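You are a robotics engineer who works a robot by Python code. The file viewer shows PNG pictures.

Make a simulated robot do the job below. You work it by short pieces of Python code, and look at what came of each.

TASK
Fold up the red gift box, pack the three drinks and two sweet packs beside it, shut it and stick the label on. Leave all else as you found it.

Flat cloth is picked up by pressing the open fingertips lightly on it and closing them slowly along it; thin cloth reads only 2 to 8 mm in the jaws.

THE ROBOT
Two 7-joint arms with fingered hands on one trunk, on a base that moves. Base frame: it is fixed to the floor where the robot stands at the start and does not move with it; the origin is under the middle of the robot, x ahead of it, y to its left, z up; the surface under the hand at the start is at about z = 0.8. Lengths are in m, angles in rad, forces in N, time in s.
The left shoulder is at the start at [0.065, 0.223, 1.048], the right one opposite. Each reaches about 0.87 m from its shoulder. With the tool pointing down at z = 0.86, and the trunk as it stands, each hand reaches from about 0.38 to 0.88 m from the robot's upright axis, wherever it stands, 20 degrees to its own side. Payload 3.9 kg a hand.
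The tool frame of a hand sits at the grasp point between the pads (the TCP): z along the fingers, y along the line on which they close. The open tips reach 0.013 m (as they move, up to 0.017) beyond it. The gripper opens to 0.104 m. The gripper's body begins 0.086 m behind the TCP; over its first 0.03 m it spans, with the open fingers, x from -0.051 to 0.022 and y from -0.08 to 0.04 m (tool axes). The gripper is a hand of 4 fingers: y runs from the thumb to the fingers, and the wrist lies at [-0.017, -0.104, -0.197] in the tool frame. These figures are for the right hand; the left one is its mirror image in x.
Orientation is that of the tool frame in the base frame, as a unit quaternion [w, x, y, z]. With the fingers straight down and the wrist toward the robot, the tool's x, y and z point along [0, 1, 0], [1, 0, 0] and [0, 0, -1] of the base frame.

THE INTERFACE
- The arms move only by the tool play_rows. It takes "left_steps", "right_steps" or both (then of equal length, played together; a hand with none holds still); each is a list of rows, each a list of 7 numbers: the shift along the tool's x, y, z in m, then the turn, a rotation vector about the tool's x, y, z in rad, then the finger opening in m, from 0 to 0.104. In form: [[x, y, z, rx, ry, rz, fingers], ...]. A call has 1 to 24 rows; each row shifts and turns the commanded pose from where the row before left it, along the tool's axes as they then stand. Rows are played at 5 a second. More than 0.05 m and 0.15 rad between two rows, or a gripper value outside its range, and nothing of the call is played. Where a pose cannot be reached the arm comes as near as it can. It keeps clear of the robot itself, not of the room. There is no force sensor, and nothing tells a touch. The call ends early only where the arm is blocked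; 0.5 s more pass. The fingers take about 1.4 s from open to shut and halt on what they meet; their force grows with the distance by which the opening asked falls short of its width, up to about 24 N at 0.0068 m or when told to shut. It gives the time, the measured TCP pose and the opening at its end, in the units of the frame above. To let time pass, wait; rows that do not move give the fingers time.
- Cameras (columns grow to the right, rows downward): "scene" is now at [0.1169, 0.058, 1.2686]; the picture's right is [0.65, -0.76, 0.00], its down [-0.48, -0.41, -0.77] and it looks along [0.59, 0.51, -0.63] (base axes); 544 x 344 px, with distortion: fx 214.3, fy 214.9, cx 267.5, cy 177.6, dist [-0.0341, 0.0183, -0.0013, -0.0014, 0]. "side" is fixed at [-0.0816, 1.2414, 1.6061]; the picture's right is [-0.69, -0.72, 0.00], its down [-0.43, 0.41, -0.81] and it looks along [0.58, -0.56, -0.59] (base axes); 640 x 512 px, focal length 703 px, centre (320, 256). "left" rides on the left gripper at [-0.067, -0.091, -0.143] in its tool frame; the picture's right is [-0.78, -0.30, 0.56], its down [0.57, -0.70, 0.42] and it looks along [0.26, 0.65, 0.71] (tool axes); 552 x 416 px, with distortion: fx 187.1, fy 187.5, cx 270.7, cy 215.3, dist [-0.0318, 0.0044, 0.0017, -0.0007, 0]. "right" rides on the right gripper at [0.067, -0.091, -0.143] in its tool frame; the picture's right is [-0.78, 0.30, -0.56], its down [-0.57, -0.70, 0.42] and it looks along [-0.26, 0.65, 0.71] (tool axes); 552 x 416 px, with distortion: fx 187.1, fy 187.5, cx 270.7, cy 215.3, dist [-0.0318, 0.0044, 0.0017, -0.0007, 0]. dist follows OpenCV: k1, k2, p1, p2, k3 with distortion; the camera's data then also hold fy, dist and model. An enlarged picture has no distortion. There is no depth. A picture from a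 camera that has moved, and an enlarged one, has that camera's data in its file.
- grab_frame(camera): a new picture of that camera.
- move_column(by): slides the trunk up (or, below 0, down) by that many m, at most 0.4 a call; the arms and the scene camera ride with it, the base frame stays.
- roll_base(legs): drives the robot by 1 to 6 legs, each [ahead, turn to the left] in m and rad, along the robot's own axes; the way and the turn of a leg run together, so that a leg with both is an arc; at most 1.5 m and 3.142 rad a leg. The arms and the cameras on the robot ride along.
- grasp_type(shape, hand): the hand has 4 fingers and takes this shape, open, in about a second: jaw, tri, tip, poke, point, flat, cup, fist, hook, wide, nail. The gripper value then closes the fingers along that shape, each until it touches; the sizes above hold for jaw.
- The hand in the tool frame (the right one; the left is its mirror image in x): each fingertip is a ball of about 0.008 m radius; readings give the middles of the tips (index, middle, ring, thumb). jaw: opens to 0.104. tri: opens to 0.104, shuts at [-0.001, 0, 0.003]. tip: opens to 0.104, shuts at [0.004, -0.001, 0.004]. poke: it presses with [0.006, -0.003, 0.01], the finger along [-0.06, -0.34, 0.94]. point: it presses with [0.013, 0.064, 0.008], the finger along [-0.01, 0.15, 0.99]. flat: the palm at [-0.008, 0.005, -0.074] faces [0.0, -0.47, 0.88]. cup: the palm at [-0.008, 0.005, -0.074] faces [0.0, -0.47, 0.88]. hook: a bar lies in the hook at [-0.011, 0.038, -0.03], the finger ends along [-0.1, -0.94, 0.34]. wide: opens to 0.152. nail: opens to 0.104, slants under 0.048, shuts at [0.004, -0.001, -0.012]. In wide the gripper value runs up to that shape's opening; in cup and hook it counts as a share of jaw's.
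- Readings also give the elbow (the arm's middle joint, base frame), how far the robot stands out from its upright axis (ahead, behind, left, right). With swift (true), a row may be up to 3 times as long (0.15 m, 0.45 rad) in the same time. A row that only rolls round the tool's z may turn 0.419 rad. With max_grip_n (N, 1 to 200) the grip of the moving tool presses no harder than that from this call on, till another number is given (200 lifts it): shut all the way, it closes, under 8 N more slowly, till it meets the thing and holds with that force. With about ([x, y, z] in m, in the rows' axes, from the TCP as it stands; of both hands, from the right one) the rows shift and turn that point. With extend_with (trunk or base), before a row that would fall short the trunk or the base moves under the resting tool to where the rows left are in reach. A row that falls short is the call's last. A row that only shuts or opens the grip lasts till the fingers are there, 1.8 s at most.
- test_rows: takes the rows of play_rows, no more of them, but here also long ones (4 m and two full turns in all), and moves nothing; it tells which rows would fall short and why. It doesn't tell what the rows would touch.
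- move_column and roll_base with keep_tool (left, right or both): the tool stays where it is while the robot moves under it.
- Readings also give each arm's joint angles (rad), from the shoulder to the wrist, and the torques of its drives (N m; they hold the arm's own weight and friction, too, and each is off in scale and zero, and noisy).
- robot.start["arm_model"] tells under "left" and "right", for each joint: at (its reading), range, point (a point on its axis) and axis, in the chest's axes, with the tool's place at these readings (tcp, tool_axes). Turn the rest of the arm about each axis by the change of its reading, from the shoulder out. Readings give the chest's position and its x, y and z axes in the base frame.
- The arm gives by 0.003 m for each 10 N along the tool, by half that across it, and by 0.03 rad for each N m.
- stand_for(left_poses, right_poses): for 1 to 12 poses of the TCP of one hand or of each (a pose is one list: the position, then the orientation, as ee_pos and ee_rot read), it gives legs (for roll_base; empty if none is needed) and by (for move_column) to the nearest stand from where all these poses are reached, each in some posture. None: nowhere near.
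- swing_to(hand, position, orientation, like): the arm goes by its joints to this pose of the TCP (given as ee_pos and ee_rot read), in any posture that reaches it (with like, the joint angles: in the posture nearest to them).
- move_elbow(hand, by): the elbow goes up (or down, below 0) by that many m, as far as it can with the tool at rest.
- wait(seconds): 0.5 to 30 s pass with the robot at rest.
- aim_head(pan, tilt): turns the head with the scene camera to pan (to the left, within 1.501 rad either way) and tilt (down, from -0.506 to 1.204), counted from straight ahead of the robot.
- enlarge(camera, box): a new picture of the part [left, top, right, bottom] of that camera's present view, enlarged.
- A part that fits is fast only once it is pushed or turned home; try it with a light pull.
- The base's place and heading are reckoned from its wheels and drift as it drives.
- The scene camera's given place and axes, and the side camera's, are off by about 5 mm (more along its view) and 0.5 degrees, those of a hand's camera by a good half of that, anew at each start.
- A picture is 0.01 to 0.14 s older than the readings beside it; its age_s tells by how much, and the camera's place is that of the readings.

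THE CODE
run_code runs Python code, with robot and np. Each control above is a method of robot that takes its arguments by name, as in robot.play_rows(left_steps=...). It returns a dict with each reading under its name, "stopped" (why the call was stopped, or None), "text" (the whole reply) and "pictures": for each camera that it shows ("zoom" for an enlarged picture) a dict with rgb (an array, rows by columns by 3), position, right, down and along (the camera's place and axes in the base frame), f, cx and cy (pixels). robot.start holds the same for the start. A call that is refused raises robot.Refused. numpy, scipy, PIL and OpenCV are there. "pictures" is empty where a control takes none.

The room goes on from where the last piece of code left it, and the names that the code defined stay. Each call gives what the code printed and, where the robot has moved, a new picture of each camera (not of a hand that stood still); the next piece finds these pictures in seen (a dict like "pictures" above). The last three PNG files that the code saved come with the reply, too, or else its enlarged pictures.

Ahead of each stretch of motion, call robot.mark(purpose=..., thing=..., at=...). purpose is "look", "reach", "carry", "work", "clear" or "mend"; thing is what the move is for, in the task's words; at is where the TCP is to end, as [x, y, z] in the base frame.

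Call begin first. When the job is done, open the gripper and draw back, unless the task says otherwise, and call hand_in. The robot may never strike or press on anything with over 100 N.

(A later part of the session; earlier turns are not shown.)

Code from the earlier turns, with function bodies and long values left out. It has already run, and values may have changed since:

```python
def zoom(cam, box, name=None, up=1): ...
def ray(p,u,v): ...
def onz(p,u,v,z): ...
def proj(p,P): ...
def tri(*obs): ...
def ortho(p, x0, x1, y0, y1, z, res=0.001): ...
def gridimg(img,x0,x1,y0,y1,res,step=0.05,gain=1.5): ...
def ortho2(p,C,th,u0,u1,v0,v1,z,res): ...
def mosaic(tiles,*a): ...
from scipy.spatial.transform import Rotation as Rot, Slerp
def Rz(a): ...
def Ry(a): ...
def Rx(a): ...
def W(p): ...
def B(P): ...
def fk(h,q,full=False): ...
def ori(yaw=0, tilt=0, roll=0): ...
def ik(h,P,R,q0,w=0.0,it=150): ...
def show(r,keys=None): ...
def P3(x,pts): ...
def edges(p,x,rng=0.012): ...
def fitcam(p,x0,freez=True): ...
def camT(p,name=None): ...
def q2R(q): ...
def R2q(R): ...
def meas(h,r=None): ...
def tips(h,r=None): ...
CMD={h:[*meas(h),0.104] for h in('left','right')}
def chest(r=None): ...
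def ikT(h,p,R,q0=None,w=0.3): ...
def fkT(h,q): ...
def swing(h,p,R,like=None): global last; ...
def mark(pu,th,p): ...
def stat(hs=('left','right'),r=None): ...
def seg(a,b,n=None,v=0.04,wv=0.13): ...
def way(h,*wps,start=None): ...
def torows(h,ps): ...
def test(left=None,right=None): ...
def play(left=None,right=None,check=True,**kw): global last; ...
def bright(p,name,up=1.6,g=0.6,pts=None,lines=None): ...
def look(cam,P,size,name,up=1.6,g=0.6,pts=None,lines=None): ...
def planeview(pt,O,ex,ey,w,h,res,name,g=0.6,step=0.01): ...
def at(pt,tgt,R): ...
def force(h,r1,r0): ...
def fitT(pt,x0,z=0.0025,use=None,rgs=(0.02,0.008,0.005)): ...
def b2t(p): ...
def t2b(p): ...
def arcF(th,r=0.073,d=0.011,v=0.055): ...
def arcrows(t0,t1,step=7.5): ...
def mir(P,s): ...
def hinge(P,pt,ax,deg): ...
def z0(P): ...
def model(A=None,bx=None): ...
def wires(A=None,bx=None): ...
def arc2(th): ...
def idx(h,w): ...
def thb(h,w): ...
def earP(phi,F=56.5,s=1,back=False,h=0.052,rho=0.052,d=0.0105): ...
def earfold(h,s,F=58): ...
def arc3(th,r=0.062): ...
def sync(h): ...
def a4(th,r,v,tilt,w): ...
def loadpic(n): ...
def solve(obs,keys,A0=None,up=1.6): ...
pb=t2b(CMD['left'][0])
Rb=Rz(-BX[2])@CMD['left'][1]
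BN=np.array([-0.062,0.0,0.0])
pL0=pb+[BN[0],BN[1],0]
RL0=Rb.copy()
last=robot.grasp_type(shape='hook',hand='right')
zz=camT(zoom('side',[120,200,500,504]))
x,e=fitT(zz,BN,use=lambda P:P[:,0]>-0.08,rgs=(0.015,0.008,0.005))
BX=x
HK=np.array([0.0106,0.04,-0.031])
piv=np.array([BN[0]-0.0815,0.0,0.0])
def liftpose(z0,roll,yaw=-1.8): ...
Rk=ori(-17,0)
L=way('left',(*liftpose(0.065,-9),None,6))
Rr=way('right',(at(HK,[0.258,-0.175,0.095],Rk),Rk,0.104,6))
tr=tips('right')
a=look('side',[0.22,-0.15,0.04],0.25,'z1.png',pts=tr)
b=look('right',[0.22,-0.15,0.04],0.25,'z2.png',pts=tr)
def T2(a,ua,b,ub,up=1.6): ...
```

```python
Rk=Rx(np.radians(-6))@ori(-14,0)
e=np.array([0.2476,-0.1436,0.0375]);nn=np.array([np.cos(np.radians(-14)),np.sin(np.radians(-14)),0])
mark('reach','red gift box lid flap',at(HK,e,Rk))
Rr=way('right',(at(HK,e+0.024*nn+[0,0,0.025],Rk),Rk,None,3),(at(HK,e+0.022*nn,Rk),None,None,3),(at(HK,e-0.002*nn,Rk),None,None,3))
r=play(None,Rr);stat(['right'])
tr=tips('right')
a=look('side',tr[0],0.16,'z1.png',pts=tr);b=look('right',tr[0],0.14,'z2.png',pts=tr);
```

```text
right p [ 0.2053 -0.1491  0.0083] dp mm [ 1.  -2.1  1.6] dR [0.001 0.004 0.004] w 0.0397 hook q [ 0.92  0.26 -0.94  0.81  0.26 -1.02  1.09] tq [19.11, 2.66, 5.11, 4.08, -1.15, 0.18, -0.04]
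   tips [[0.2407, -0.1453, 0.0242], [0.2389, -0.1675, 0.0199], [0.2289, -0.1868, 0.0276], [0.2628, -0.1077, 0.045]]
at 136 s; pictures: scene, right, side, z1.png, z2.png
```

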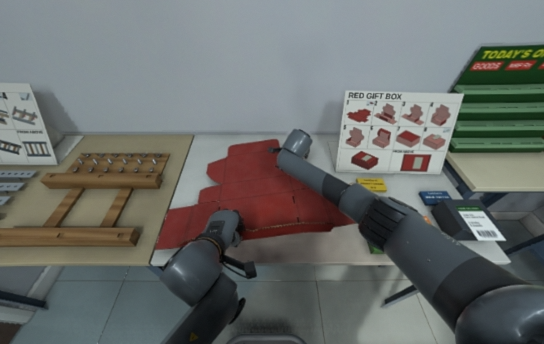

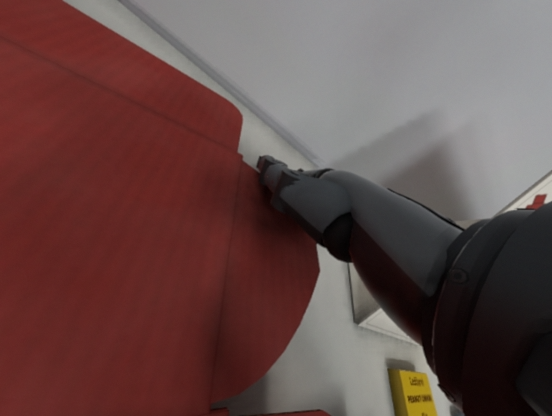

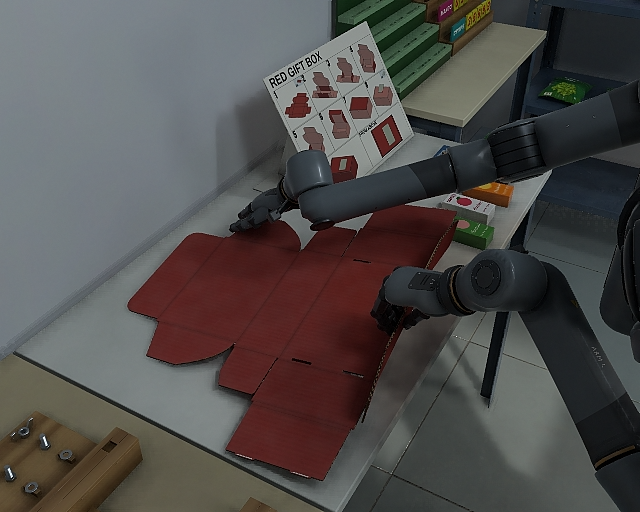

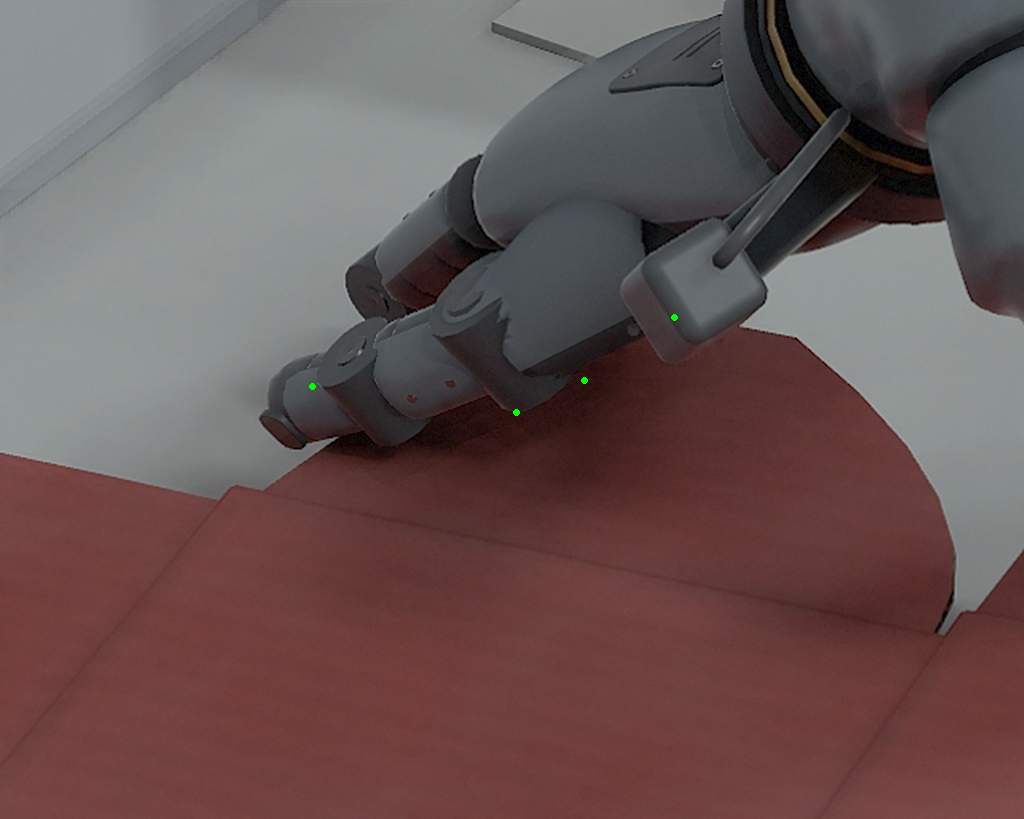

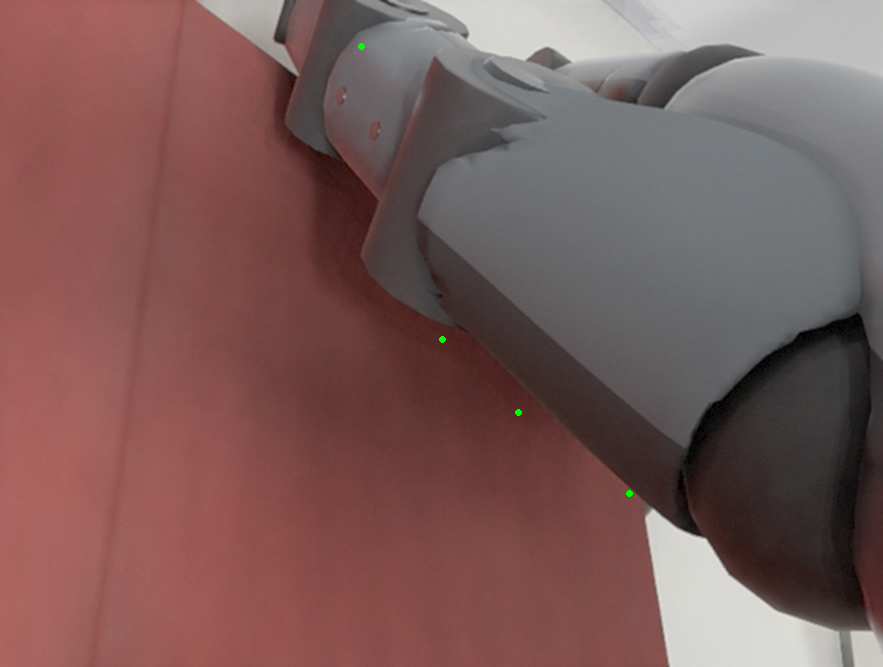

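```python
Rk2=Rx(np.radians(0))@ori(-14,0)
e2=e-0.005*nn+[0,0,0.002]
mark('work','red gift box floor',[-0.13,0.09,0.005])
L=way('left',(*liftpose(0.003,0),None,7))
Rr=way('right',(at(HK,e2,Rk2),Rk2,None,7))
r=play(L,Rr);stat()
r=play(way('left',(None,None,0.045,1)))
zz=camT(zoom('side',[120,200,500,504]))
x,e_=fitT(zz,[-0.062,0.006,0.05],z=0.01,use=lambda P:(P[:,0]>-0.08)&(P[:,0]<0.08),rgs=(0.02,0.012,0.008));print(x,len(e_),np.std(e_[:,2]))
look('side',[0.05,0,0.02],0.6,'z1.png',lines=wires(dict(F=79,K=10),x));
```

```text
left p [-0.157   0.0404  0.0582] dp mm [-1.3 -1.8 -0.7] dR [-0.     0.001 -0.002] w 0.0 jaw q [-0.36  0.35 -0.89  2.26 -0.68 -1.16  0.87] tq [3.06, -2.1, 0.24, 8.75, -1.22, 0.87, 0.06]
   tips [[-0.1513, 0.0333, 0.0569], [-0.1514, 0.0514, 0.0543], [-0.1529, 0.0698, 0.059], [-0.1646, 0.04, 0.0532]]
right p [ 0.2004 -0.1456  0.0071] dp mm [-0.9 -2.6 -1.4] dR [0.002 0.001 0.002] w 0.04 hook q [ 0.88  0.31 -0.92  0.91  0.32 -1.    1.11] tq [19.6, 1.52, 4.68, 4.87, -1.06, 0.38, -0.03]
   tips [[0.2359, -0.1437, 0.0234], [0.234, -0.1653, 0.0167], [0.2239, -0.1852, 0.0224], [0.258, -0.1085, 0.0481]]
[-0.0668  0.0134  0.0855] 33 0.9111988545869578
at 140 s; pictures: scene, right, left, side, z1.png
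```

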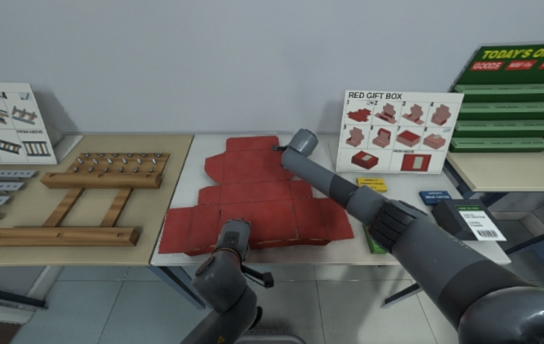

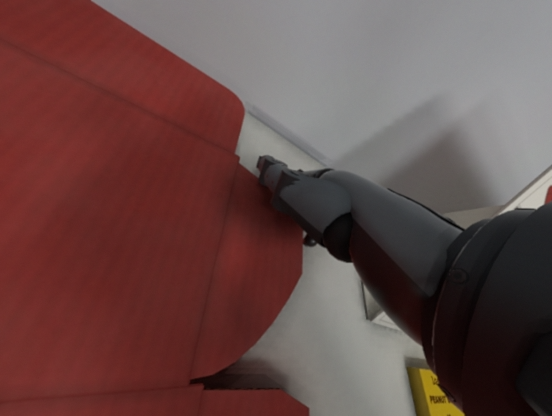

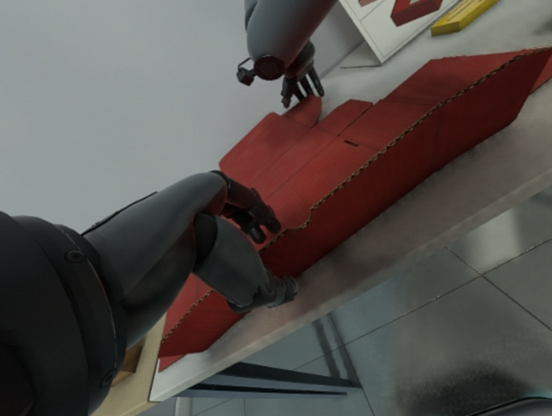

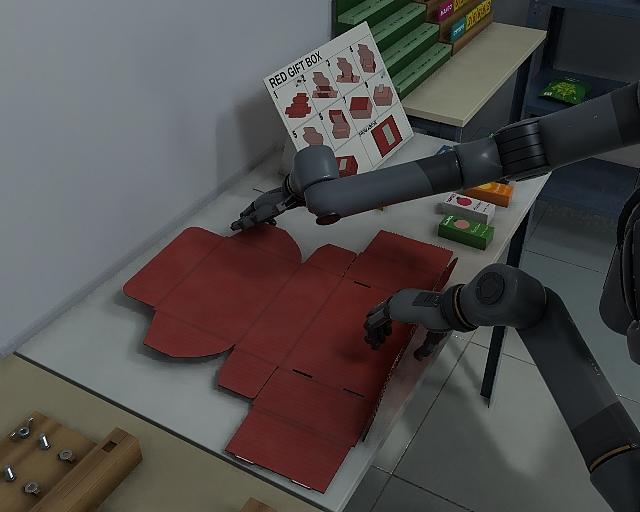

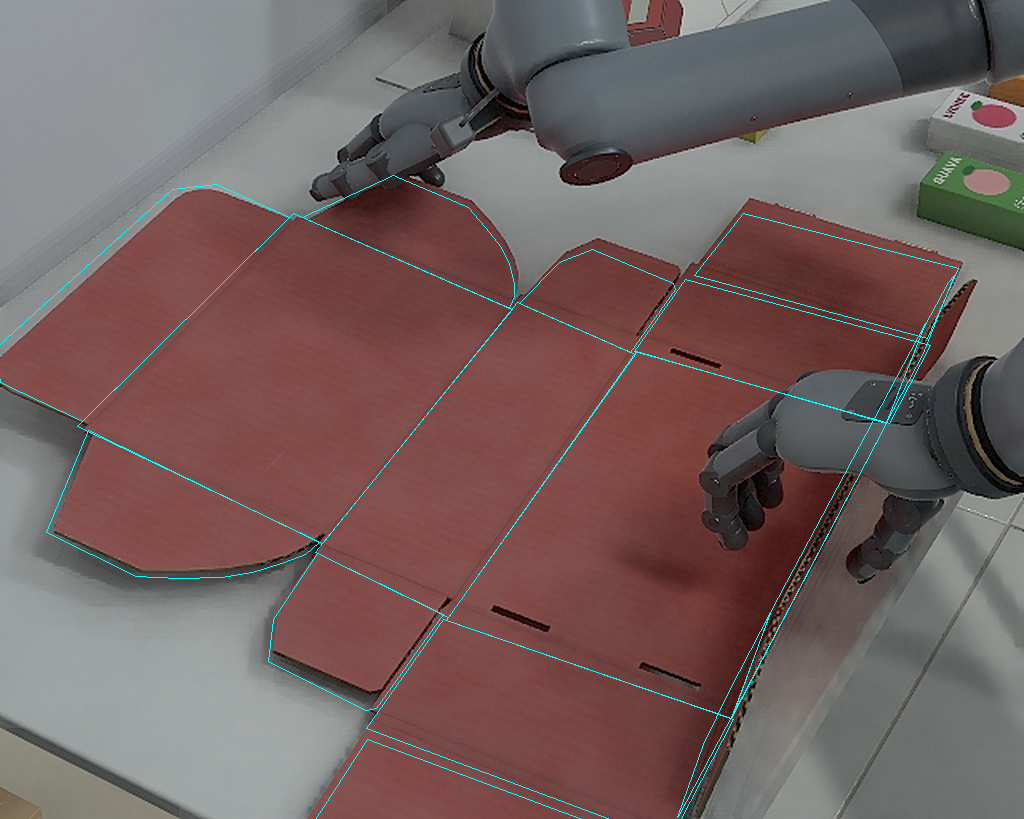

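```python
tr=tips('right')
a=look('side',tr[0],0.16,'z1.png',pts=tr);b=look('right',tr[0]+[-0.02,0.03,0],0.2,'z2.png',pts=tr);c=look('left',tr[0],0.16,'z3.png',pts=tr);
```

```text
at 140 s; pictures: z1.png, z2.png, z3.png
```

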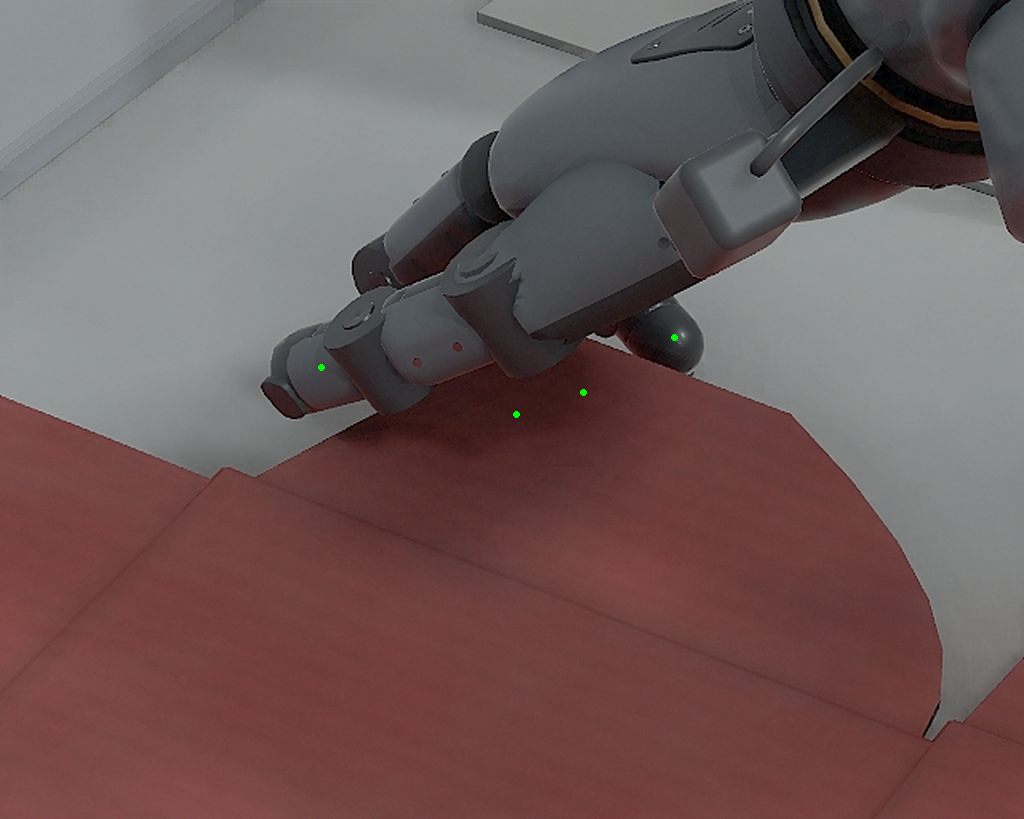

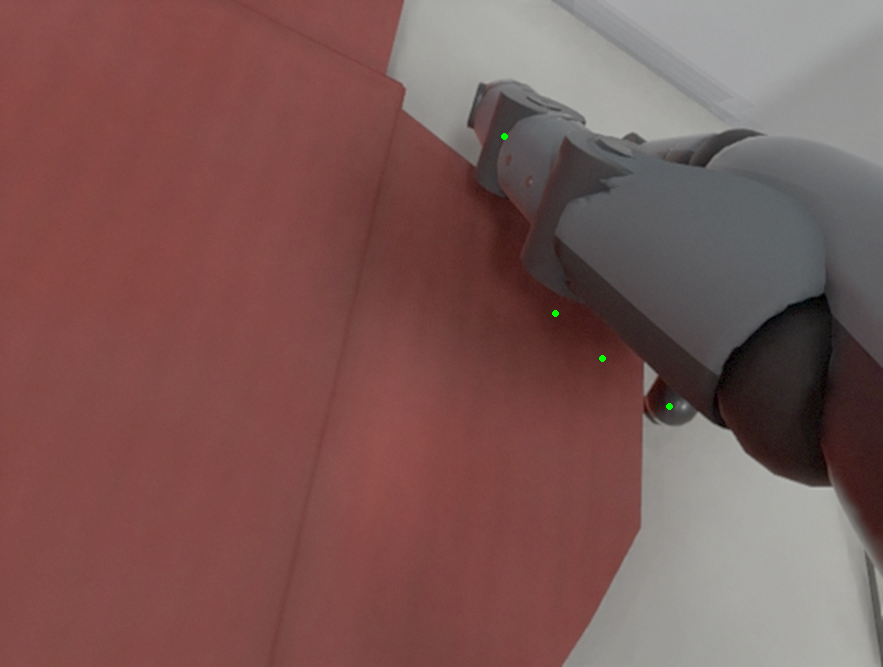

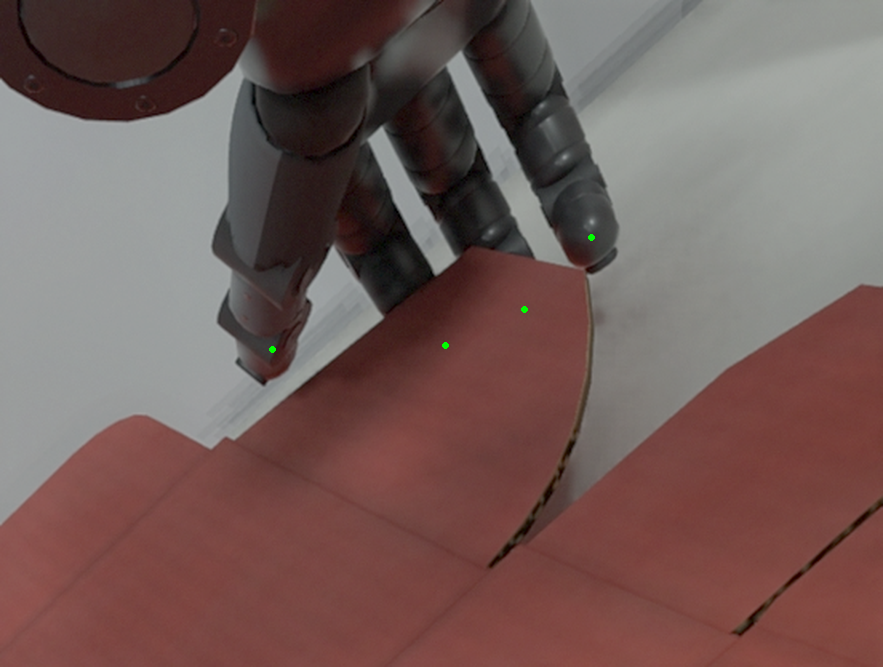

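```python
print(T2(a,(257,477),b,(402,110)),T2(a,(790,413),b,(640,528)),T2(a,(257,477),c,(237,443)),T2(a,(790,413),c,(586,269)))
BX=np.array([-0.0645,0.011,0.075]);yb=np.degrees(BX[2])
Rh=ori(yb-17,-5);w=0.058
pH=at(thb('left',w),b2t([-0.102,0.10,0.0]),Rh)
print(t2b(pH+Rh@idx('left',w)))
pH[2]=0.016
L=way('left',([pH[0]+0.003,pH[1]-0.015,0.05],ori(yb-10,3),w,3),(pH+[0,0,0.008],Rh,w,3),(pH+[0,0,-0.013],None,None,4))
r=play(L);stat()
zz=camT(zoom('side',[120,200,500,504]))
x,e_=fitT(zz,BX,use=lambda P:(P[:,0]>-0.08)&(P[:,0]<0.08),rgs=(0.02,0.012,0.008));print(x,len(e_),np.std(e_[:,2]))
look('side',[0.05,0,0.02],0.6,'z1.png',lines=wires(dict(F=79,K=10),x));c=look('left',tr[0],0.2,'z3.png',pts=tr);
```

```text
(array([ 0.2593, -0.0851,  0.0358]), 0.0016) (array([ 0.1866, -0.1724,  0.0232]), 0.0008) (array([ 0.2592, -0.0862,  0.0343]), 0.0007) (array([ 0.1831, -0.1663,  0.0291]), 0.0013)
[-0.034   0.0689 -0.0077]
left p [-0.1339  0.0945  0.017 ] dp mm [ 2.7 -0.2 14. ] dR [-0.014 -0.043  0.001] w 0.0564 jaw q [-0.23  0.44 -0.65  2.24 -0.08 -1.26  0.52] tq [-4.31, 3.1, -2.32, -2.29, 1.65, -1.57, -0.24]
   tips [[-0.1033, 0.0773, 0.0114], [-0.0979, 0.0974, 0.0127], [-0.0907, 0.1179, 0.0144], [-0.1705, 0.1024, 0.0153]]
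right p [ 0.2017 -0.1448  0.0088] dp mm [ 0.4 -1.8  0.3] dR [ 0.001 -0.002  0.002] w 0.04 hook q [ 0.88  0.31 -0.92  0.9   0.32 -1.    1.11] tq [19.53, 2.48, 4.34, 5.26, -1.09, 0.35, -0.04]
   tips [[0.2371, -0.1428, 0.0252], [0.2353, -0.1644, 0.0185], [0.2252, -0.1844, 0.0242], [0.2592, -0.1076, 0.0499]]
[-0.0595  0.0216  0.0466] 33 1.8741267161819948
at 142 s; pictures: scene, left, side, z1.png, z3.png
```

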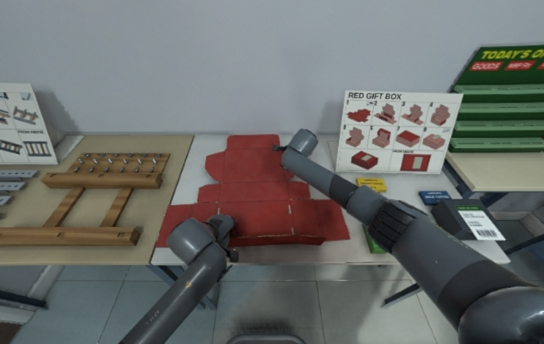

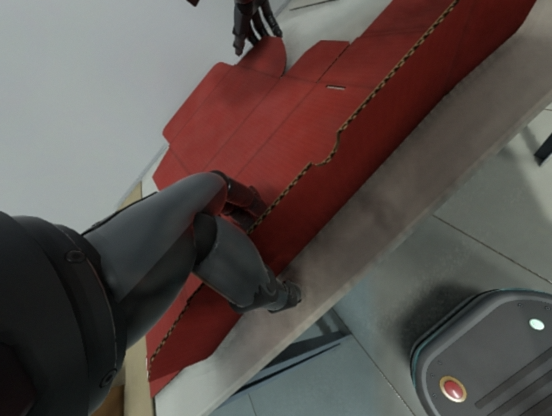

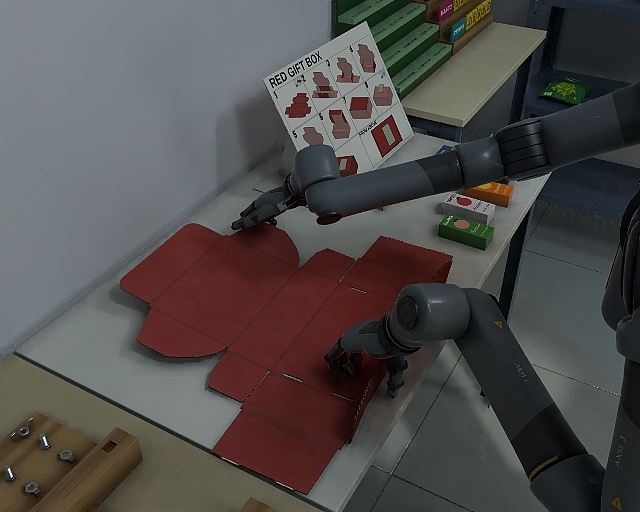

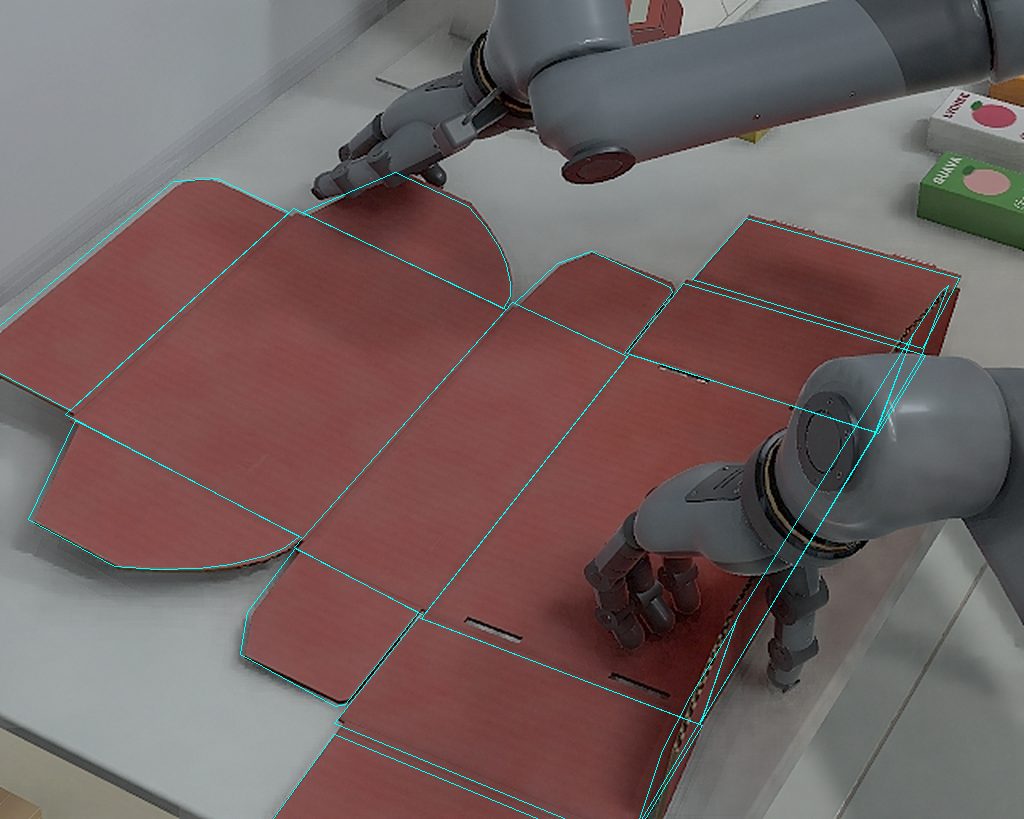

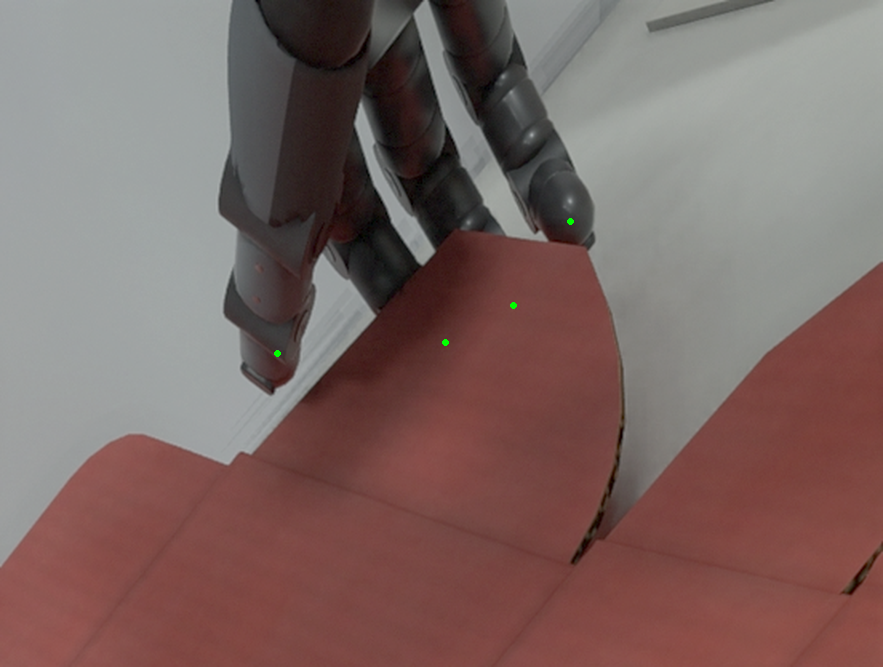

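```python
BX=x.copy()
TIPH=np.array([0.0106,0.0346,-0.0151])
tb=t2b(CMD['right'][0]+CMD['right'][1]@TIPH);print(tb)
vK=tb[1]
def arcK(th):
    rel=np.interp(th,[10,50,90,140],[10,42,70,97]);rt=np.interp(th,[10,25,50,90],[0.2065,0.204,0.198,0.193]);d=np.interp(th,[10,30],[0.0125,0.0105])
    a=np.radians(th);R=Rz(BX[2])@Ry(-a)@ori(-17,-rel)
    P=b2t([0.0815+rt*np.cos(a)+d*np.sin(a),vK+np.interp(th,[10,40],[0,0.005]),0.001+rt*np.sin(a)-d*np.cos(a)])
    return (at(TIPH,P,R),R,0.104)
print(arcK(10)[0],CMD['right'][0])
q=np.array(last['right_joint angles'])
for th in(30,60,90,115,138):
    p,R,w=arcK(th);q,e_=ikT('right',p,R,q,0.05);pts=fkT('right',q)[2];print(th,np.round(p,3),np.round(q,2),round(e_,4),'wr',np.round(pts[5],2),'cam',np.round(p+R@[0.067,-0.091,-0.143],2))
print('L cam',meas('left')[0]+meas('left')[1]@[-0.067,-0.091,-0.143])
mark('work','red gift box back wall',arcK(136)[0])
r=play(None,[arcK(t) for t in np.linspace(15,65,11)]);stat()
look('side',[0.05,0,0.08],0.6,'z1.png',lines=wires(dict(F=79,K=62,D=5)));tr=tips('right');look('left',tr[0],0.2,'z3.png',pts=tr);
```

```text
[ 0.2891 -0.1764  0.0236]
[ 0.1994 -0.1423  0.0092] [ 0.2014 -0.143   0.0085]
30 [ 0.176 -0.14   0.075] [ 0.75  0.49 -0.81  1.34  0.32 -1.09  1.15] 0.0 wr [ 0.05 -0.16  0.26] cam [ 0.09 -0.07  0.22]
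60 [ 0.105 -0.142  0.143] [ 0.53  0.7  -0.71  1.85  0.27 -1.13  1.2 ] 0.0 wr [-0.04 -0.19  0.31] cam [-0.   -0.1   0.28]
90 [ 0.013 -0.149  0.166] [ 0.19  0.85 -0.64  2.23  0.06 -0.99  1.24] 0.0 wr [-0.15 -0.22  0.3 ] cam [-0.12 -0.12  0.28]
115 [-0.062 -0.155  0.147] [-0.23  0.86 -0.6   2.33 -0.46 -0.65  1.37] 0.0 wr [-0.25 -0.23  0.25] cam [-0.22 -0.14  0.23]
138 [-0.12  -0.16   0.102] [-0.7   0.34 -0.35  2.16 -1.15  0.03  1.44] 0.0 wr [-0.31 -0.25  0.17] cam [-0.29 -0.15  0.16]
L cam [-0.2312  0.0483  0.164 ]
left p [-0.1356  0.0941  0.0183] dp mm [ 1.  -0.6 15.3] dR [-0.011 -0.043  0.   ] w 0.0585 jaw q [-0.23  0.44 -0.65  2.24 -0.08 -1.26  0.52] tq [-2.66, 2.47, -1.79, -2.06, 1.45, -0.88, -0.1]
   tips [[-0.1025, 0.0765, 0.0133], [-0.0969, 0.0971, 0.013], [-0.0923, 0.1176, 0.0158], [-0.1731, 0.1017, 0.0165]]
right p [ 0.0899 -0.146   0.1542] dp mm [-1.1 -2.6  3.6] dR [-0.     0.004 -0.002] w 0.04 hook q [ 0.46  0.7  -0.66  1.93  0.25 -1.14  1.17] tq [12.8, 3.92, 6.68, 5.27, -0.86, 0.67, -0.27]
   tips [[0.119, -0.1448, 0.1783], [0.1232, -0.1639, 0.1675], [0.1153, -0.1855, 0.1662], [0.1317, -0.1142, 0.2152]]
at 145 s; pictures: scene, right, side, z1.png, z3.png
```

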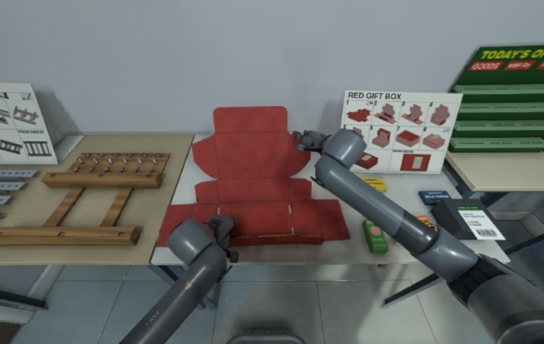

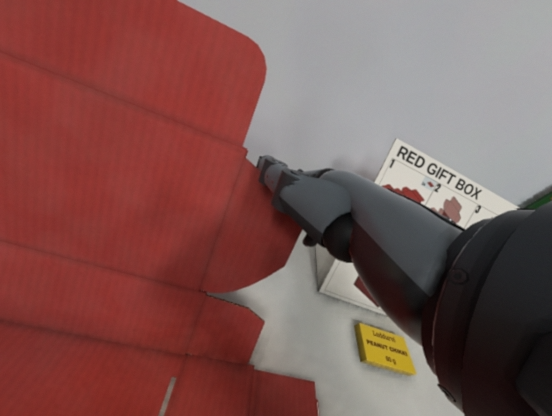

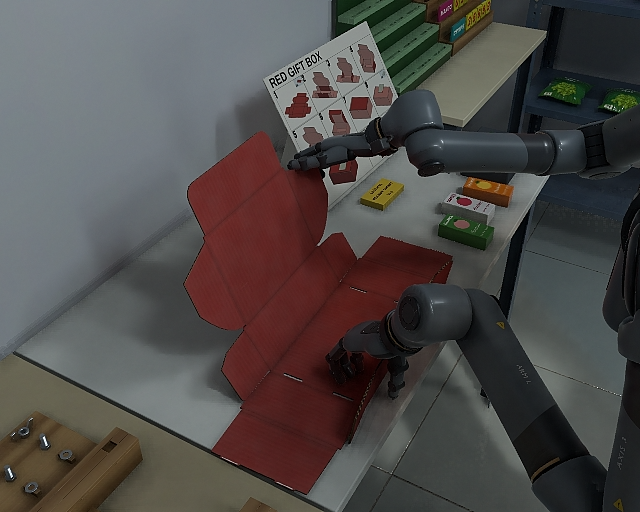

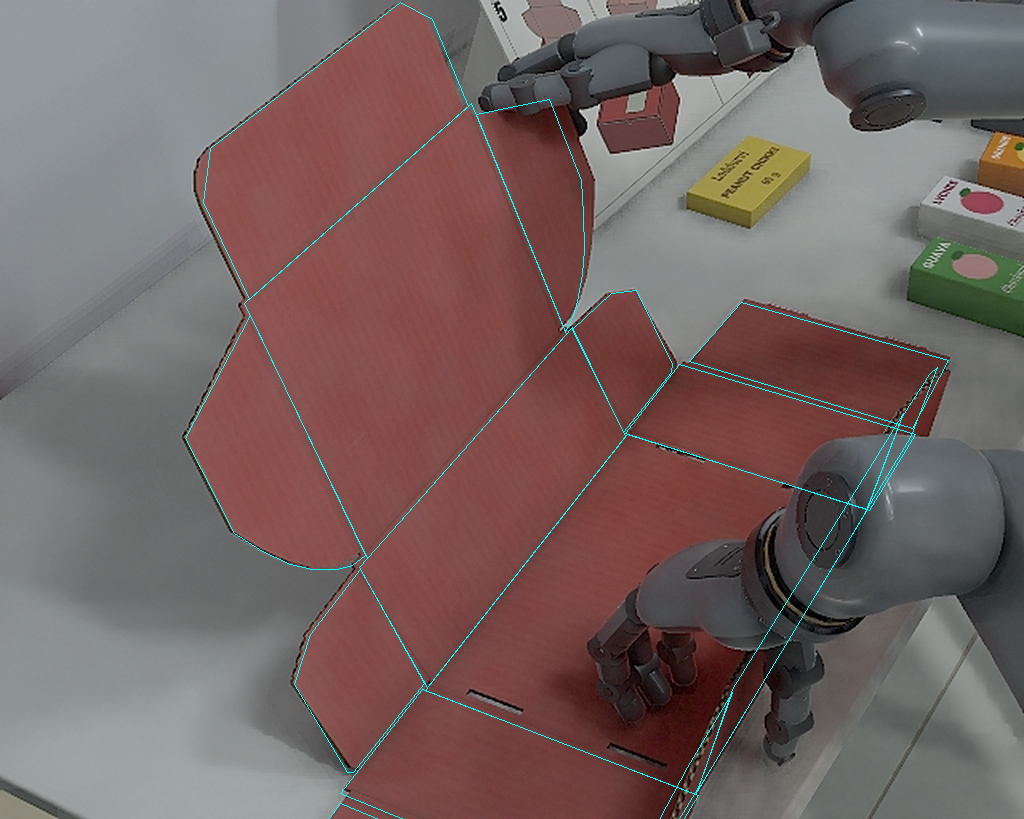

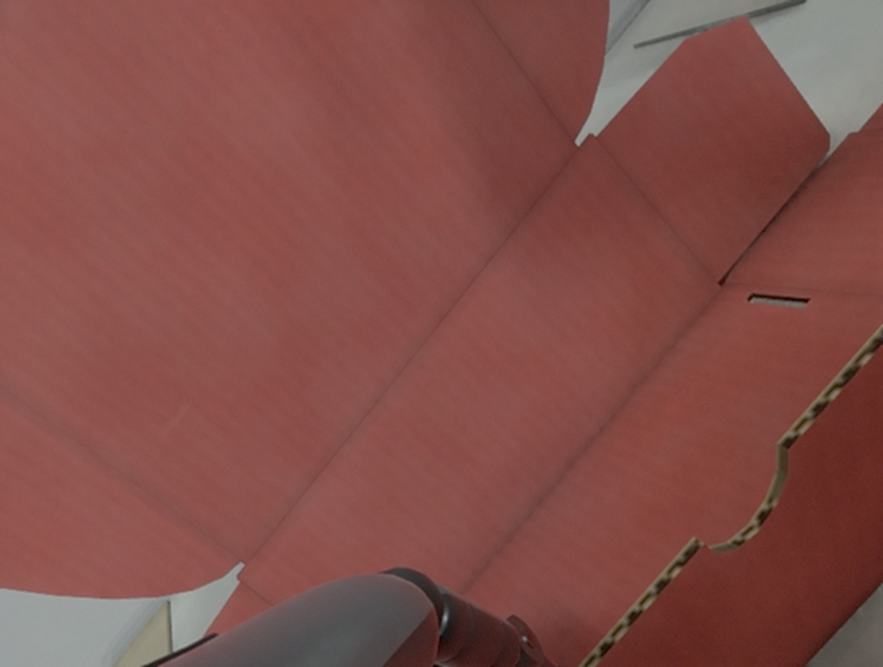

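```python
def arcK(th):
    rel=np.interp(th,[10,50,90,140],[10,42,73,104]);rt=np.interp(th,[10,25,50,90],[0.2065,0.204,0.198,0.192]);d=np.interp(th,[10,30],[0.0125,0.0105])
    a=np.radians(th);R=Rz(BX[2])@Ry(-a)@ori(-17,-rel)
    P=b2t([0.0815+rt*np.cos(a)+d*np.sin(a),vK+np.interp(th,[10,40],[0,0.005]),0.001+rt*np.sin(a)-d*np.cos(a)])
    return (at(TIPH,P,R),R,0.104)
r=play(None,[arcK(t) for t in np.linspace(71,130,11)]);stat()
look('side',[-0.05,0,0.08],0.6,'z1.png',lines=wires(dict(F=79,K=125,D=7)));look('left',b2t([-0.03,0.05,0.1]),0.5,'z3.png');look('right',b2t([-0.03,0.05,0.08]),0.5,'z2.png');
```

```text
left p [-0.1335  0.0943  0.0153] dp mm [ 3.  -0.4 12.3] dR [-0.016 -0.046  0.001] w 0.0542 jaw q [-0.23  0.44 -0.65  2.24 -0.08 -1.25  0.52] tq [-5.14, 3.38, -2.25, -1.67, 1.77, -2.06, -0.37]
   tips [[-0.0983, 0.0755, 0.01], [-0.0996, 0.0977, 0.0114], [-0.0937, 0.1177, 0.0134], [-0.1684, 0.1018, 0.0137]]
right p [-0.1042 -0.1622  0.1235] dp mm [ 0.3 -3.   1.9] dR [-0.001  0.005 -0.001] w 0.04 hook q [-0.47  0.76 -0.52  2.35 -0.53 -0.47  1.2 ] tq [1.64, 3.48, 2.88, 7.86, -0.77, 0.58, -0.02]
   tips [[-0.0854, -0.1547, 0.1565], [-0.075, -0.1727, 0.1488], [-0.0769, -0.1955, 0.1459], [-0.0953, -0.1238, 0.1937]]
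at 148 s; pictures: scene, right, left, side, z1.png, z3.png, z2.png
```

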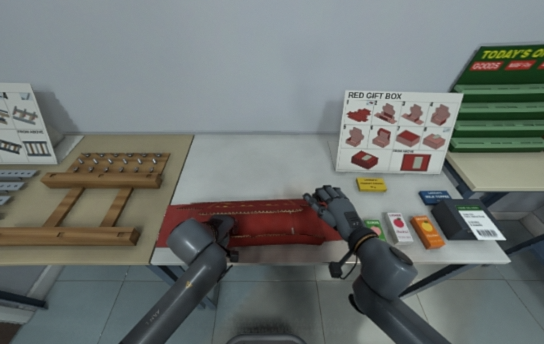

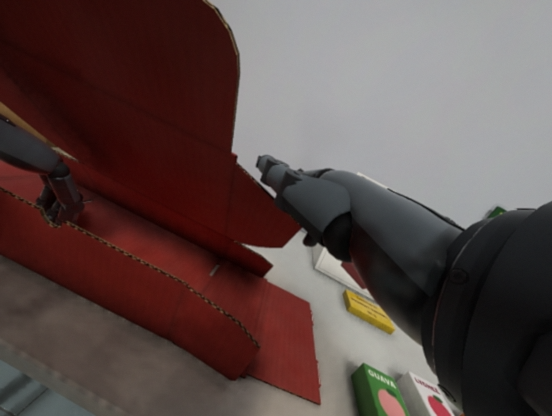

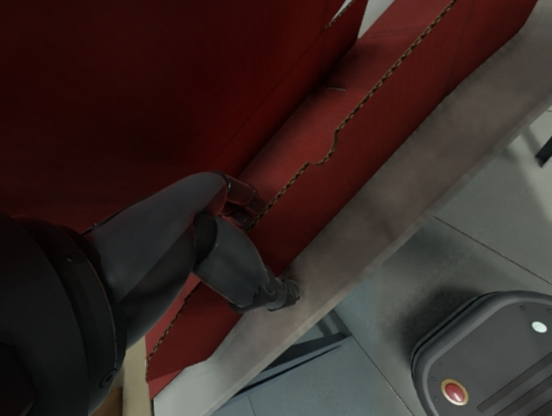

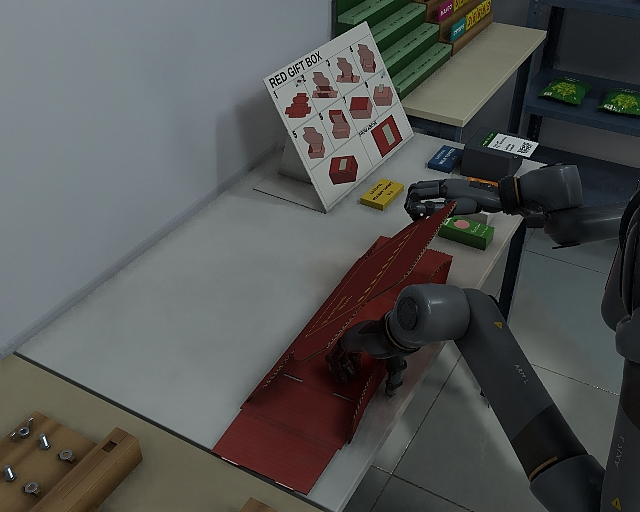

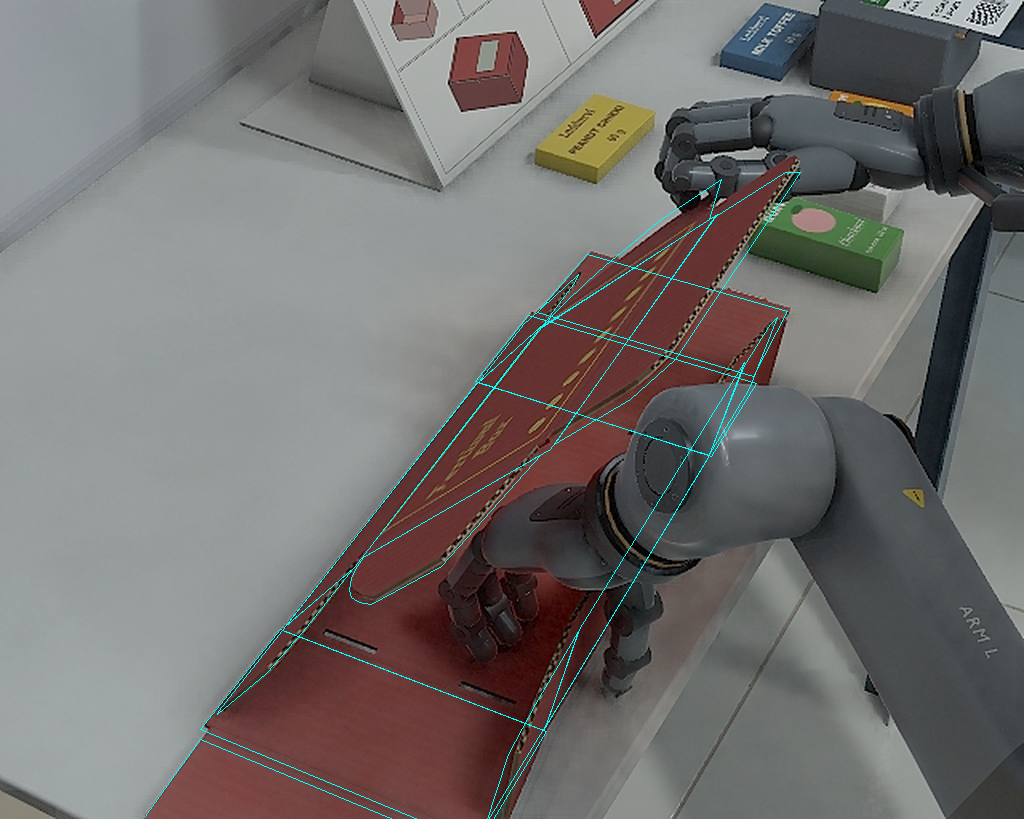

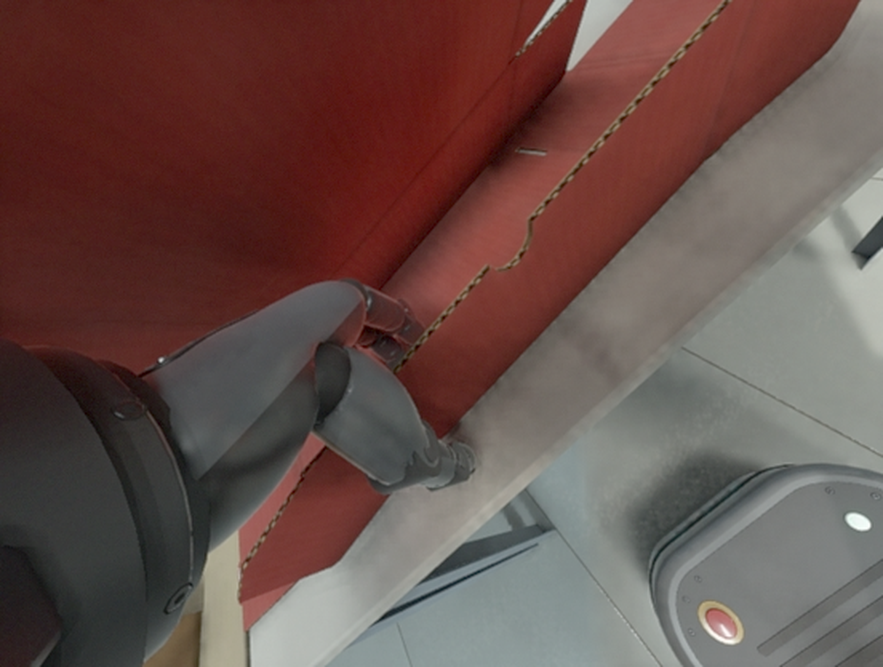

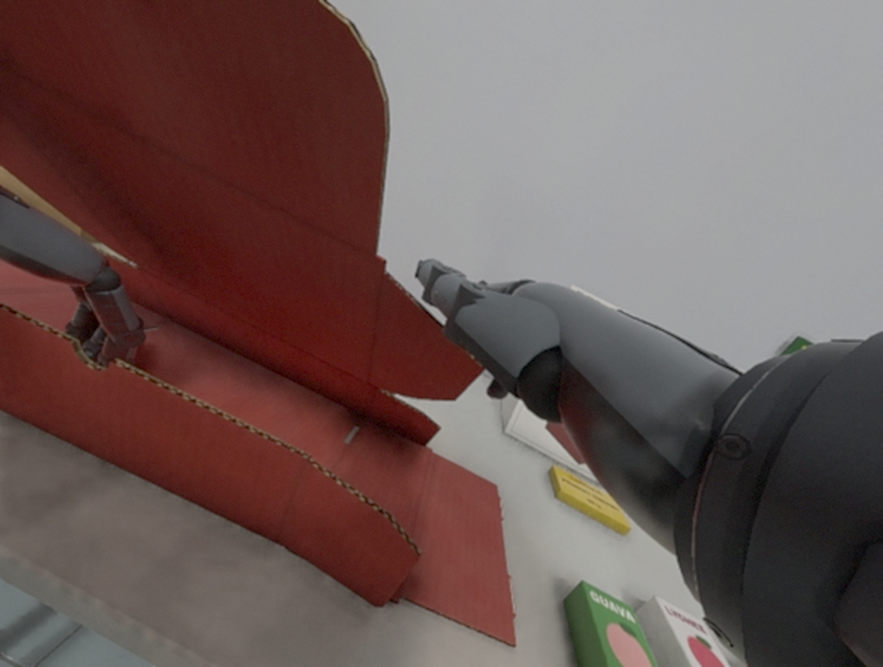

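```python
r=play(None,[arcK(t) for t in(133.5,137)]);stat()
look('side',[-0.05,0.05,0.08],0.4,'z1.png',lines=wires(dict(F=79,K=132,D=6)))
last=robot.wait(seconds=25);stat()
look('side',[-0.05,0.05,0.08],0.4,'z2.png',lines=wires(dict(F=79,K=132,D=6)));look('right',b2t([-0.03,0.05,0.12]),0.4,'z3.png');
```

```text
left p [-0.1318  0.0937  0.0161] dp mm [ 4.7 -1.  13.1] dR [-0.016 -0.046  0.001] w 0.0514 jaw q [-0.22  0.44 -0.65  2.24 -0.08 -1.25  0.52] tq [-4.72, 2.92, -2.51, -2.48, 1.79, -2.73, -0.34]
   tips [[-0.0969, 0.0759, 0.0107], [-0.0985, 0.0974, 0.0107], [-0.0991, 0.1189, 0.0139], [-0.1644, 0.1014, 0.0148]]
right p [-0.1201 -0.1618  0.1082] dp mm [ 0.4 -1.   2.6] dR [-0.001  0.002  0.003] w 0.04 hook q [-0.59  0.65 -0.48  2.3  -0.67 -0.3   1.18] tq [-1.55, 3.36, 2.15, 7.16, -0.55, 0.28, -0.16]
   tips [[-0.1033, -0.1533, 0.1429], [-0.0921, -0.1714, 0.1352], [-0.0935, -0.1943, 0.1325], [-0.1158, -0.1223, 0.1783]]
left p [-0.1319  0.0937  0.016 ] dp mm [ 4.6 -1.  13. ] dR [-0.016 -0.046  0.001] w 0.0514 jaw q [-0.22  0.44 -0.65  2.24 -0.08 -1.25  0.52] tq [-5.09, 3.17, -2.41, -2.13, 1.7, -2.63, -0.33]
   tips [[-0.097, 0.0758, 0.0106], [-0.0981, 0.0972, 0.0125], [-0.0992, 0.1188, 0.0138], [-0.1645, 0.1013, 0.0147]]
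right p [-0.1205 -0.1621  0.1081] dp mm [ 0.  -1.3  2.5] dR [-0.     0.003  0.001] w 0.04 hook q [-0.59  0.65 -0.48  2.3  -0.67 -0.3   1.18] tq [0.33, 2.57, 2.14, 7.62, -0.58, 0.46, -0.12]
   tips [[-0.1045, -0.1534, 0.1422], [-0.0925, -0.1717, 0.1351], [-0.0939, -0.1946, 0.1323], [-0.1161, -0.1227, 0.1782]]
at 174 s; pictures: scene, right, left, side, z1.png, z2.png, z3.png
```

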